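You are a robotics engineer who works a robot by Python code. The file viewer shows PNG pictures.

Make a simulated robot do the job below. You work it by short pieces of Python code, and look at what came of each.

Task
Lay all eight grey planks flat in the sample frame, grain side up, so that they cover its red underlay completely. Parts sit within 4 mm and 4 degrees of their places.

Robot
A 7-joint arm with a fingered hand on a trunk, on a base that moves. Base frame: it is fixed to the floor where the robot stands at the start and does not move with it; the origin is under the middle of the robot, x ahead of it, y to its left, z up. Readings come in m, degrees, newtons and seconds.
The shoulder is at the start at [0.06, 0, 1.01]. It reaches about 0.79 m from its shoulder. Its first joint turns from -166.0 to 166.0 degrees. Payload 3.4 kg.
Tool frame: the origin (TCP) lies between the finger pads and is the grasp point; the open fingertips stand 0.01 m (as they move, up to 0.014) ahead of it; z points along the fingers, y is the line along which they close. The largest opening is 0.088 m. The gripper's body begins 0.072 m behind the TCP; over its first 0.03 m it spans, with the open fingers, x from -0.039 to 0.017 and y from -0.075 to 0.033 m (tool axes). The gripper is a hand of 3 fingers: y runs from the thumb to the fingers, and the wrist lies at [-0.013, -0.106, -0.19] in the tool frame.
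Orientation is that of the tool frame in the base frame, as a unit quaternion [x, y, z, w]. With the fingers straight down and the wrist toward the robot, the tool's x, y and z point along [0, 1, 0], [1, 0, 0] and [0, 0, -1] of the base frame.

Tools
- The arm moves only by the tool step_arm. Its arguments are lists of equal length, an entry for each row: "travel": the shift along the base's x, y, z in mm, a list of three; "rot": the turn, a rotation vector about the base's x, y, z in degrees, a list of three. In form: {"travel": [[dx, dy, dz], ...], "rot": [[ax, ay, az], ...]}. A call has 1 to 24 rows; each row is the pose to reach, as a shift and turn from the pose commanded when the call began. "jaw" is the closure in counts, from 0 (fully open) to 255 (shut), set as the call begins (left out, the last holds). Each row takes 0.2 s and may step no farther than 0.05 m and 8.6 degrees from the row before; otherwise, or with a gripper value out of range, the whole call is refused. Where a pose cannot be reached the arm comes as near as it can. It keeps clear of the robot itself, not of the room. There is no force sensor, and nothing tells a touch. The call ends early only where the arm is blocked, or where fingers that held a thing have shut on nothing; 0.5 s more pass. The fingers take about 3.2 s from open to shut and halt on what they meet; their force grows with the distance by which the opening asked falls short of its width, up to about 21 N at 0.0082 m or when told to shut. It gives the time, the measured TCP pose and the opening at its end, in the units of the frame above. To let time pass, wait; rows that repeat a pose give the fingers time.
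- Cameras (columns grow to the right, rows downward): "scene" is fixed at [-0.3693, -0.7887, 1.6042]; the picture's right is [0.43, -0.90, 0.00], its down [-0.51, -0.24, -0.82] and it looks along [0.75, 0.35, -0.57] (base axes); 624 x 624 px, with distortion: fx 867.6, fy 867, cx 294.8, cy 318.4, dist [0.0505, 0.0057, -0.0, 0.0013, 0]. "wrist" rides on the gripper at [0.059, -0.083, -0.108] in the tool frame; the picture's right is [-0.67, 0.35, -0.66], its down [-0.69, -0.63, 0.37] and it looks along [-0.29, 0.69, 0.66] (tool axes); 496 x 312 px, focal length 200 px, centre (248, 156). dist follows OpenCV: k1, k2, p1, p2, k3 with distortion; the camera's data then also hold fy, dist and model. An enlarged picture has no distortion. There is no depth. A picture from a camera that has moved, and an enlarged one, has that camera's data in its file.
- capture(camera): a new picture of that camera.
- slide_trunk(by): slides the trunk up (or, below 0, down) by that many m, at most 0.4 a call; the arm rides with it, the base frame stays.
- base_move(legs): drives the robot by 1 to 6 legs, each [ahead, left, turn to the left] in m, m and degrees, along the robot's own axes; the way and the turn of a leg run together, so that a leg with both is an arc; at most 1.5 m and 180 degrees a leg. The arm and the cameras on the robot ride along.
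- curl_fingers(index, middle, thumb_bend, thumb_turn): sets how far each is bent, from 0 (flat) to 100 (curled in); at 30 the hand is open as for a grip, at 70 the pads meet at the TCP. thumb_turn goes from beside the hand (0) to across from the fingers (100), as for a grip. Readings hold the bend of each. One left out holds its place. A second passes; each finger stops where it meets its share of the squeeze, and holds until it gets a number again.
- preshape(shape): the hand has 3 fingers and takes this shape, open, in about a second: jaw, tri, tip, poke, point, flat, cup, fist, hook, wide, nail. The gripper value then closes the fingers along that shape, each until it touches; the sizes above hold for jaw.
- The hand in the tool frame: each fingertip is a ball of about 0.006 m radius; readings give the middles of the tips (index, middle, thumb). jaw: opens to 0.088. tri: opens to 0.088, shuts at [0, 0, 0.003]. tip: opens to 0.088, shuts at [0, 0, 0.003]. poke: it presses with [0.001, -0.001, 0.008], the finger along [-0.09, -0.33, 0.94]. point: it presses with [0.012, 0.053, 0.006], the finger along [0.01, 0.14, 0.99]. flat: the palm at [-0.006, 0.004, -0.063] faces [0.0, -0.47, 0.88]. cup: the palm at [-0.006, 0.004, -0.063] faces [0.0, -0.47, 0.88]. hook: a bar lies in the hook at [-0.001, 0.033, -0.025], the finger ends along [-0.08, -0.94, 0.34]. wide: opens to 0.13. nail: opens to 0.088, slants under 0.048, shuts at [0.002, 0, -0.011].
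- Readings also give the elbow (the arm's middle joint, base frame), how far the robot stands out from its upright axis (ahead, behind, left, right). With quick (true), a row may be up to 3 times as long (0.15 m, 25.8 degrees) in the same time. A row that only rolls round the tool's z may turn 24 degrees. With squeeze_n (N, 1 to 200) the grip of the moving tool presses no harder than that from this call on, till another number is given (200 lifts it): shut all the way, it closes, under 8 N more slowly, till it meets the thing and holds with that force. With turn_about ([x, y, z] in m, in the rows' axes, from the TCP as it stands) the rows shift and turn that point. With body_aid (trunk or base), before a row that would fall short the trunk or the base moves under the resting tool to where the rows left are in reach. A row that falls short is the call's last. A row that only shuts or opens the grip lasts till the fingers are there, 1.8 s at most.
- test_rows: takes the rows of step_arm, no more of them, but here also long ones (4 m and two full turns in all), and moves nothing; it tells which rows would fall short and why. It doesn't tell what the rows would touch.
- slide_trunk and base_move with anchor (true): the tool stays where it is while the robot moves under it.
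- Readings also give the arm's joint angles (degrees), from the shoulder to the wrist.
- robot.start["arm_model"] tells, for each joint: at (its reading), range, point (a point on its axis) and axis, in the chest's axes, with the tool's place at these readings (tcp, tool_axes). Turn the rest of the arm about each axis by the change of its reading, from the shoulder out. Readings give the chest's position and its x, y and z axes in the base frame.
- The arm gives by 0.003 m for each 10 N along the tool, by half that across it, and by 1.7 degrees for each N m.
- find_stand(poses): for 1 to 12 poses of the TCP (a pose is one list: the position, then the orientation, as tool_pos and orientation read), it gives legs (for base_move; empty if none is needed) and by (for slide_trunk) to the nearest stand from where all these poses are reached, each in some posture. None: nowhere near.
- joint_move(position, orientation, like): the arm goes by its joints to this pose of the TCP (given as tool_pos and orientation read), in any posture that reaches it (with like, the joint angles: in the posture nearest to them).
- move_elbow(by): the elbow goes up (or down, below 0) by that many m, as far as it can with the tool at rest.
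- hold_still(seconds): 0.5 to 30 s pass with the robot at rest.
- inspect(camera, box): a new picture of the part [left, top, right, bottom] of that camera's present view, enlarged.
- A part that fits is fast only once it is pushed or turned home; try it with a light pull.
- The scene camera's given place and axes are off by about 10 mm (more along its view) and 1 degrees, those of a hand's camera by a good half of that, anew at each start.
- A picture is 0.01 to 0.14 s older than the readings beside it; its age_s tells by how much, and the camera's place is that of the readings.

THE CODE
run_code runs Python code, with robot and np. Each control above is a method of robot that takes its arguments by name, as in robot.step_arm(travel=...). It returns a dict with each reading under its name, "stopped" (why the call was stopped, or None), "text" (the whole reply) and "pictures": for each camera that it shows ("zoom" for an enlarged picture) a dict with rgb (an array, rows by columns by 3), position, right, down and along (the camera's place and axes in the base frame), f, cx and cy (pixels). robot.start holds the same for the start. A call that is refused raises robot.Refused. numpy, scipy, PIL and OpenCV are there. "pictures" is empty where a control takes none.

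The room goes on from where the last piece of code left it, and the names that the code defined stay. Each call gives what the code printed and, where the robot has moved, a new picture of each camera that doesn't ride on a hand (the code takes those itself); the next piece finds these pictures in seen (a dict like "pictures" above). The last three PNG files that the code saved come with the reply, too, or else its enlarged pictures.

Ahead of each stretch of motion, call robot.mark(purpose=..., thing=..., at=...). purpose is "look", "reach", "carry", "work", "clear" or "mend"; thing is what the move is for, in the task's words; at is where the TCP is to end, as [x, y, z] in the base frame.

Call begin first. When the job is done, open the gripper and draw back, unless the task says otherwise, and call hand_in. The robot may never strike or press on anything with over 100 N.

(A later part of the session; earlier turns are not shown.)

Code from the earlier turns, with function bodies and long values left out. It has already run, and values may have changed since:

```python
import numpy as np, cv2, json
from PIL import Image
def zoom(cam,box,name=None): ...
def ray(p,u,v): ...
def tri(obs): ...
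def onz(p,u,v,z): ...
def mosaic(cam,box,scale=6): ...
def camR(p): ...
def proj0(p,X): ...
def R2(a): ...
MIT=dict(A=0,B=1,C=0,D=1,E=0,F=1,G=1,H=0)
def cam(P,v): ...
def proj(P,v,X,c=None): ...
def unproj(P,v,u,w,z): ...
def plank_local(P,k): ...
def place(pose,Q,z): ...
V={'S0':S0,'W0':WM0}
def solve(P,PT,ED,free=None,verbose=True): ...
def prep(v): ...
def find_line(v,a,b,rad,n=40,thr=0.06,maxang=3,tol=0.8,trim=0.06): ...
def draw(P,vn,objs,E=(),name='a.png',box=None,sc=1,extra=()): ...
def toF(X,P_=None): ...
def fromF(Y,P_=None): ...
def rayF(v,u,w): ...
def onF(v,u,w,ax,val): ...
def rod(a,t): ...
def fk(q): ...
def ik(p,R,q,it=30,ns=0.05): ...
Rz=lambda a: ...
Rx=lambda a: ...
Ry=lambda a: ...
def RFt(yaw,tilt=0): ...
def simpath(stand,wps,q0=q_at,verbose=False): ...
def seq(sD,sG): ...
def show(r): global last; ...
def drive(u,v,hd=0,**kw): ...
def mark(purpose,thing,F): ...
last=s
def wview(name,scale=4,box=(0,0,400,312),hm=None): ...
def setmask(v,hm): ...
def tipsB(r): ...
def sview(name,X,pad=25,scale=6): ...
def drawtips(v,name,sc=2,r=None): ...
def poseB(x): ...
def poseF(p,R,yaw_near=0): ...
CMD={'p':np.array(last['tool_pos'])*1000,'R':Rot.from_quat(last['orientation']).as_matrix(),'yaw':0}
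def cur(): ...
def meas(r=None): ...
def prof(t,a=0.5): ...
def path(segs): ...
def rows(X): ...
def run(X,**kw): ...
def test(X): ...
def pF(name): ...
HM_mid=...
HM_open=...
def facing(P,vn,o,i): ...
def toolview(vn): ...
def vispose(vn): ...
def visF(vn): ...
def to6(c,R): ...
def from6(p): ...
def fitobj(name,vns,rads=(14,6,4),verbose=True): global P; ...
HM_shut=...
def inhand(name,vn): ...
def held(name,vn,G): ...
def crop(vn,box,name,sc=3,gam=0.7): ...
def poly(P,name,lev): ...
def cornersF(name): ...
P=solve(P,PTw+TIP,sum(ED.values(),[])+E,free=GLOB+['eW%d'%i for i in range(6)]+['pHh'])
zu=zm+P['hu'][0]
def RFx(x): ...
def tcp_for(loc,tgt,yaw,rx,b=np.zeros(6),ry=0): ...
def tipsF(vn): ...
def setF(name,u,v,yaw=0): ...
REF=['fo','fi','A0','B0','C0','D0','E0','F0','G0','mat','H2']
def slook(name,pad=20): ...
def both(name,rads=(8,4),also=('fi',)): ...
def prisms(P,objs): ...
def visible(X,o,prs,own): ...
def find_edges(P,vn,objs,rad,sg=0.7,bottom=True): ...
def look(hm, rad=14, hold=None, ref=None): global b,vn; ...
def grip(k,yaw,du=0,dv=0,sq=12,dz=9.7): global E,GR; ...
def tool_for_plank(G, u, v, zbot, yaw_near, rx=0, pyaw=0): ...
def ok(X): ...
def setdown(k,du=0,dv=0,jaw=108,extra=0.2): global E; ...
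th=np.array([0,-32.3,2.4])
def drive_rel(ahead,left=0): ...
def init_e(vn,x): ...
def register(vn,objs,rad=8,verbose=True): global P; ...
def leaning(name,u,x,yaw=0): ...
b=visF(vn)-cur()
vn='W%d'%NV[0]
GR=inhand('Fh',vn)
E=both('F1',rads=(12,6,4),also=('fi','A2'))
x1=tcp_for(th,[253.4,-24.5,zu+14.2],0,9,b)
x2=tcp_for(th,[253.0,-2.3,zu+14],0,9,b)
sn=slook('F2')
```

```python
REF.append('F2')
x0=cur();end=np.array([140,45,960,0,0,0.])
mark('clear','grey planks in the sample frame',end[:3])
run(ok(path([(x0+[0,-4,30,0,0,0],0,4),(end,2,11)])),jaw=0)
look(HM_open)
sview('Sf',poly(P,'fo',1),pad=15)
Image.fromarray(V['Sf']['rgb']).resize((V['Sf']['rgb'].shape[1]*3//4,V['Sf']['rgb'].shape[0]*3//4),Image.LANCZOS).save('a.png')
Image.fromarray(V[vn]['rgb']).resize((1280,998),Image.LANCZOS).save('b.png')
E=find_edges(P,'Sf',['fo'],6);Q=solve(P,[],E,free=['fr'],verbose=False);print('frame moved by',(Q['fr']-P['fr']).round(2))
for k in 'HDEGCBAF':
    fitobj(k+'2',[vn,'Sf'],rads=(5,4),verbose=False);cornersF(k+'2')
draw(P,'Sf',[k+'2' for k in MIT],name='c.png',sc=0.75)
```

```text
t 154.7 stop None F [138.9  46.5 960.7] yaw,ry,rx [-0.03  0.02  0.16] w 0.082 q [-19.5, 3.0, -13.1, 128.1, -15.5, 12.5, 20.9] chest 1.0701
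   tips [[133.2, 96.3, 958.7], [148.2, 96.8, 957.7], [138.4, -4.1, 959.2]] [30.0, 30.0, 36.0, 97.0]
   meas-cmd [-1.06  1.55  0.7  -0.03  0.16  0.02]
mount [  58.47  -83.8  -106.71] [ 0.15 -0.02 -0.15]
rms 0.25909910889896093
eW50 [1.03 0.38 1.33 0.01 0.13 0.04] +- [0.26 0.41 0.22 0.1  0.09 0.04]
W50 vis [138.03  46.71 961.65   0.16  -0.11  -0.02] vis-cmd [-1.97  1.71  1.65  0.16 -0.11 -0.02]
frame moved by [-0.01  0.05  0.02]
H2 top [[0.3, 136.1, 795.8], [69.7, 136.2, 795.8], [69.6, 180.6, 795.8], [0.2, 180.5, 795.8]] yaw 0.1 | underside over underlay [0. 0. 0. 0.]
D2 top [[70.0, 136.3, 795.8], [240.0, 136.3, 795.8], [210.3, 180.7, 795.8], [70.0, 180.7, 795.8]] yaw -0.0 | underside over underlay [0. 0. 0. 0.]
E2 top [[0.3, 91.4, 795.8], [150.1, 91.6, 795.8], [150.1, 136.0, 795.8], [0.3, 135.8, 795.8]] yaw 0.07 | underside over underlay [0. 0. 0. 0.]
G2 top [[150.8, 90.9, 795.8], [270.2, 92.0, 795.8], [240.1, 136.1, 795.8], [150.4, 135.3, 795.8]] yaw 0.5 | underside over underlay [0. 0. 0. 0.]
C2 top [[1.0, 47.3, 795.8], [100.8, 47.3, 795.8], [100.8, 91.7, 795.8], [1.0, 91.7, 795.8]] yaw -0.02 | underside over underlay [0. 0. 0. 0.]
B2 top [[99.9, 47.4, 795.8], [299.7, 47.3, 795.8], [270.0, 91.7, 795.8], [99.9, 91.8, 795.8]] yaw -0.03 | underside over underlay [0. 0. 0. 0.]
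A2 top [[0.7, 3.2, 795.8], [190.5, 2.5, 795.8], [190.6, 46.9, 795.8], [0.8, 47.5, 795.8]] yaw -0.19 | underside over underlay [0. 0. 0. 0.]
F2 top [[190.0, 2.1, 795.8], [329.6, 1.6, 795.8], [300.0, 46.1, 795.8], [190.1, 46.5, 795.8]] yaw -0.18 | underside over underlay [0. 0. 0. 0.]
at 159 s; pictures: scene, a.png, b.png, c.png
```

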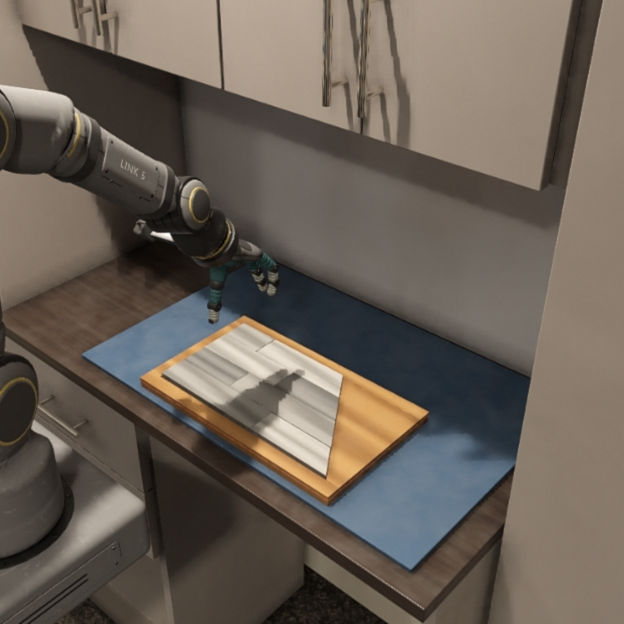

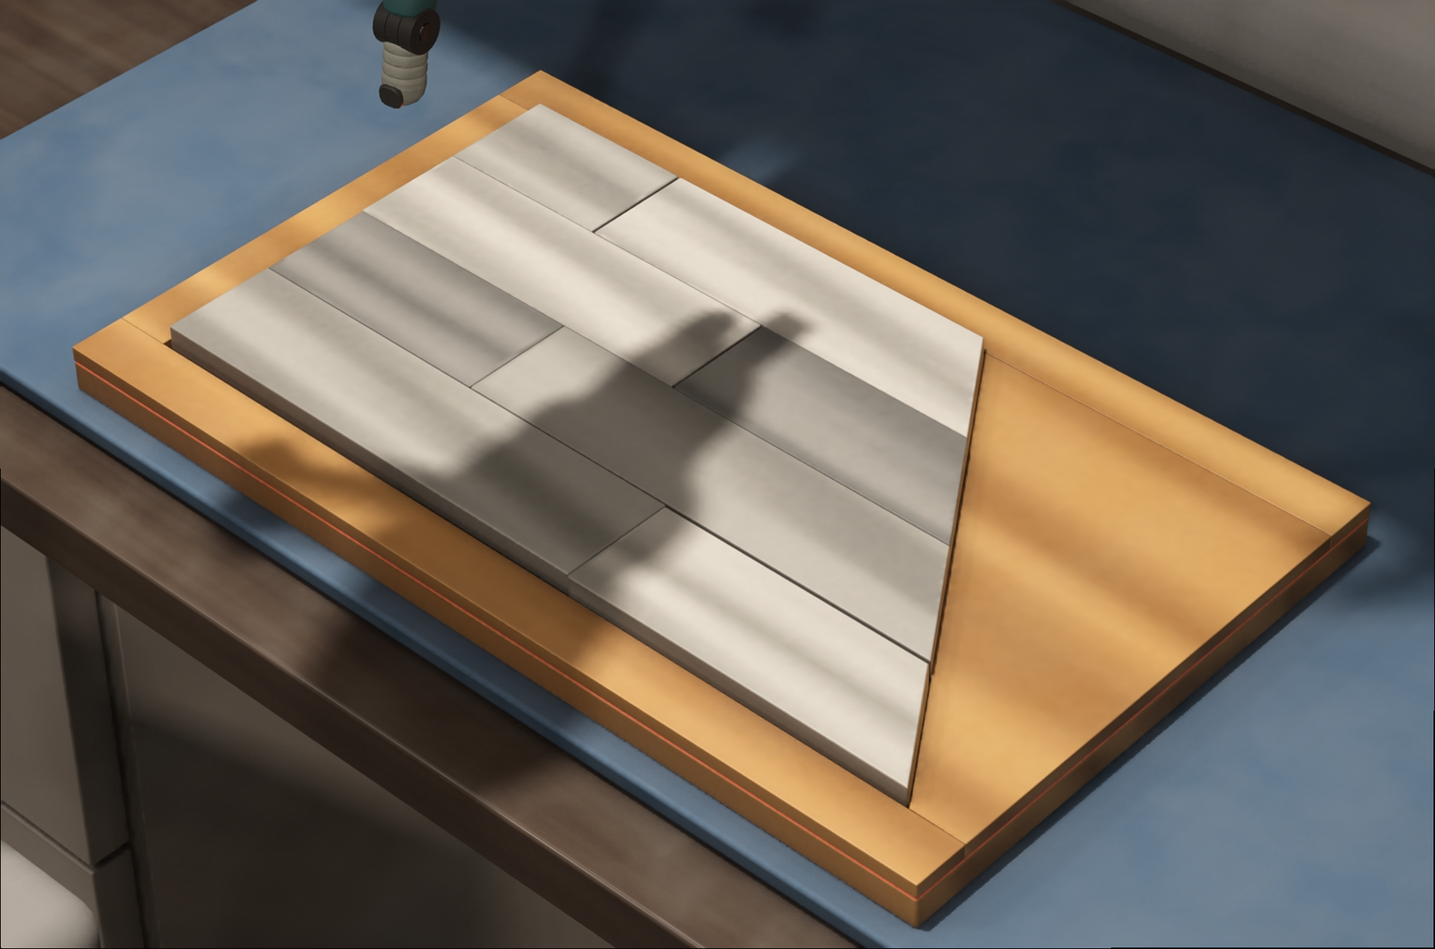

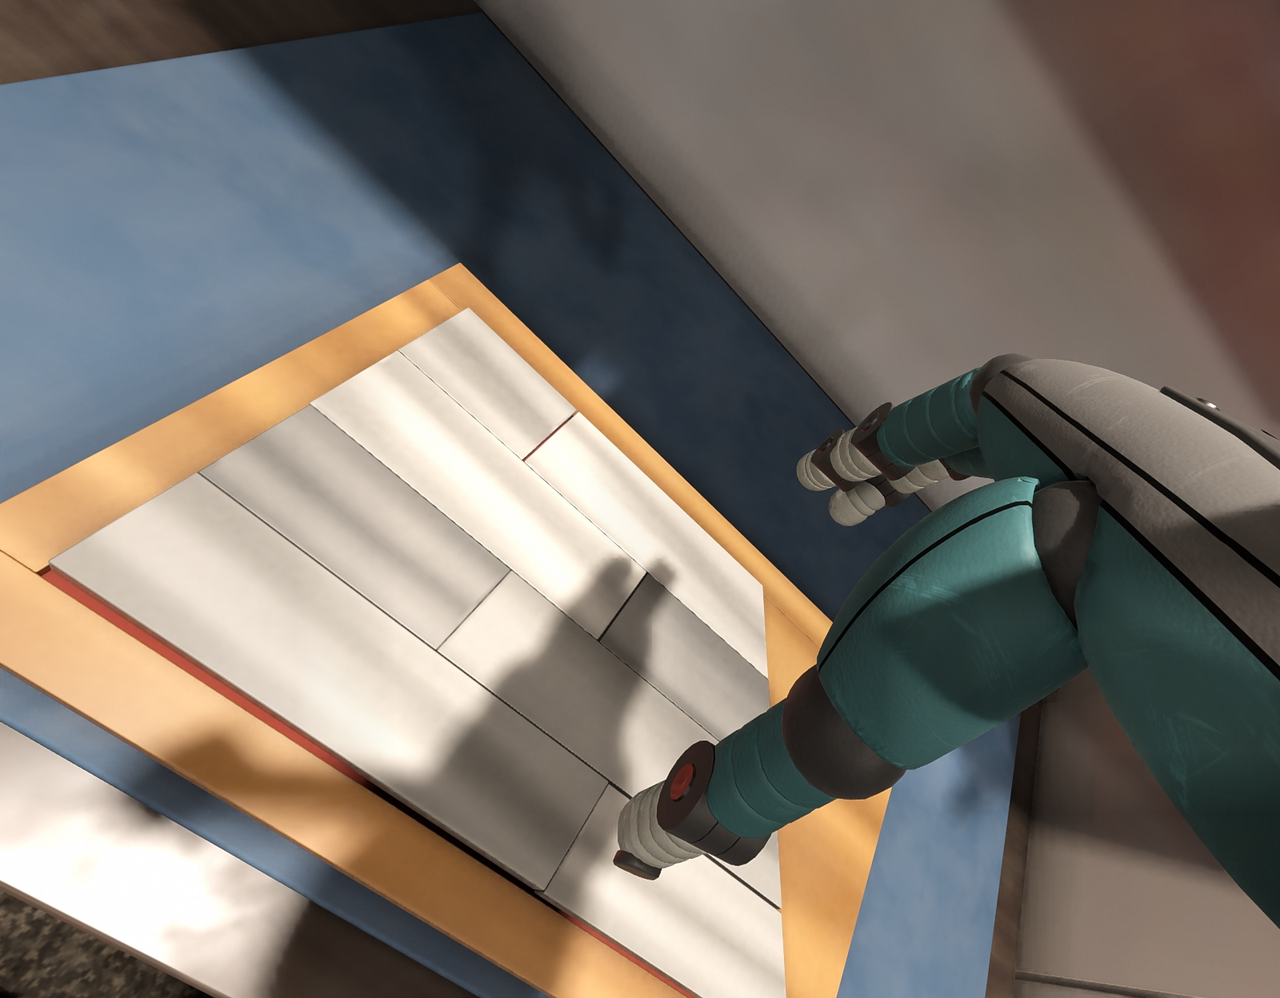

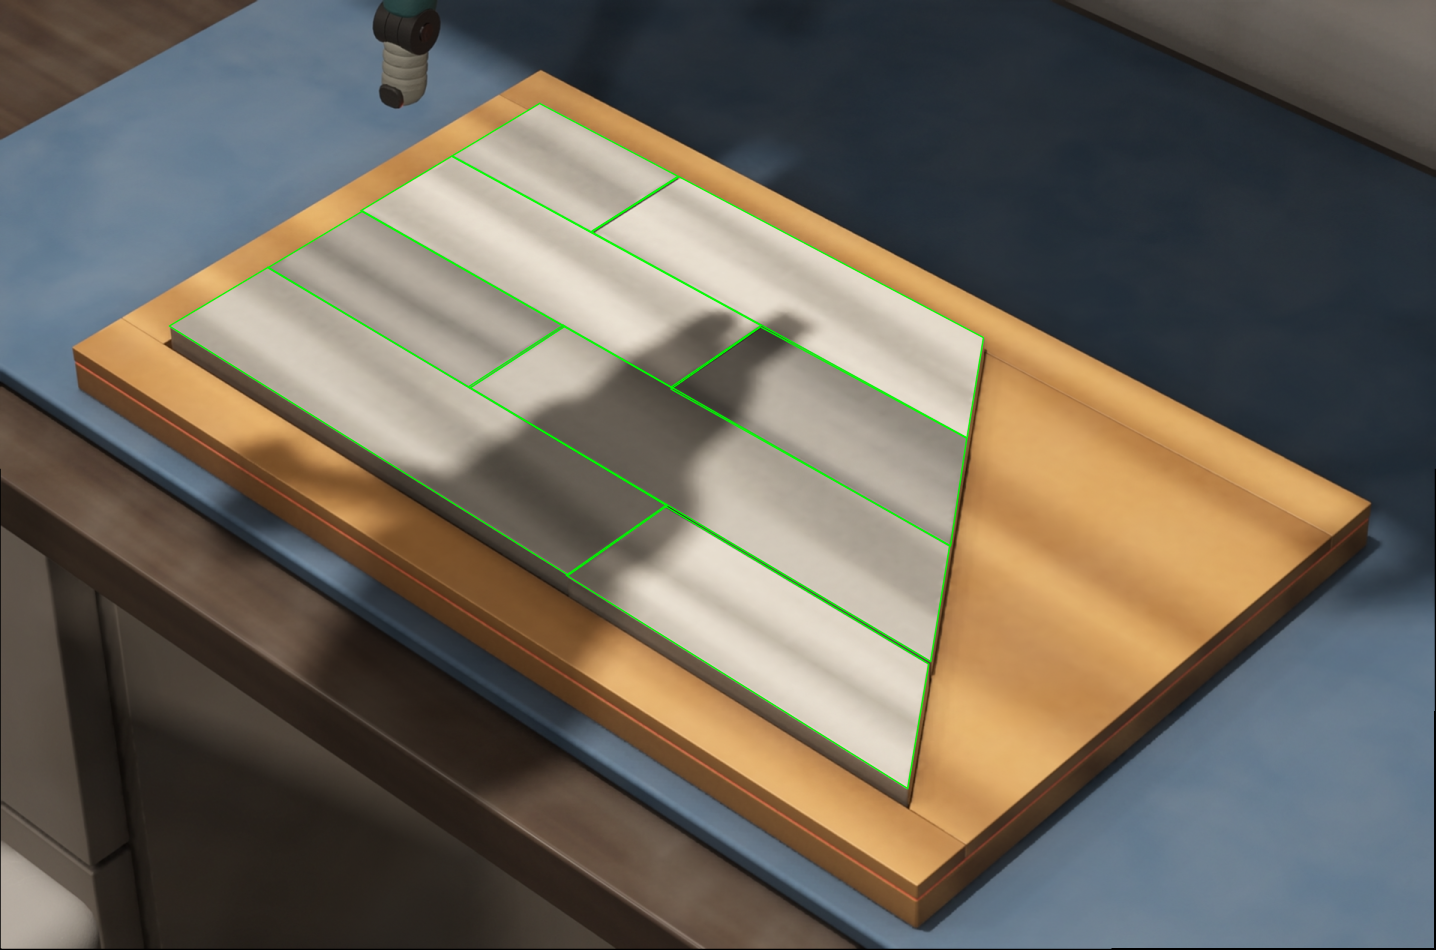

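Request:
hand_in()

```text
Handed in.
```

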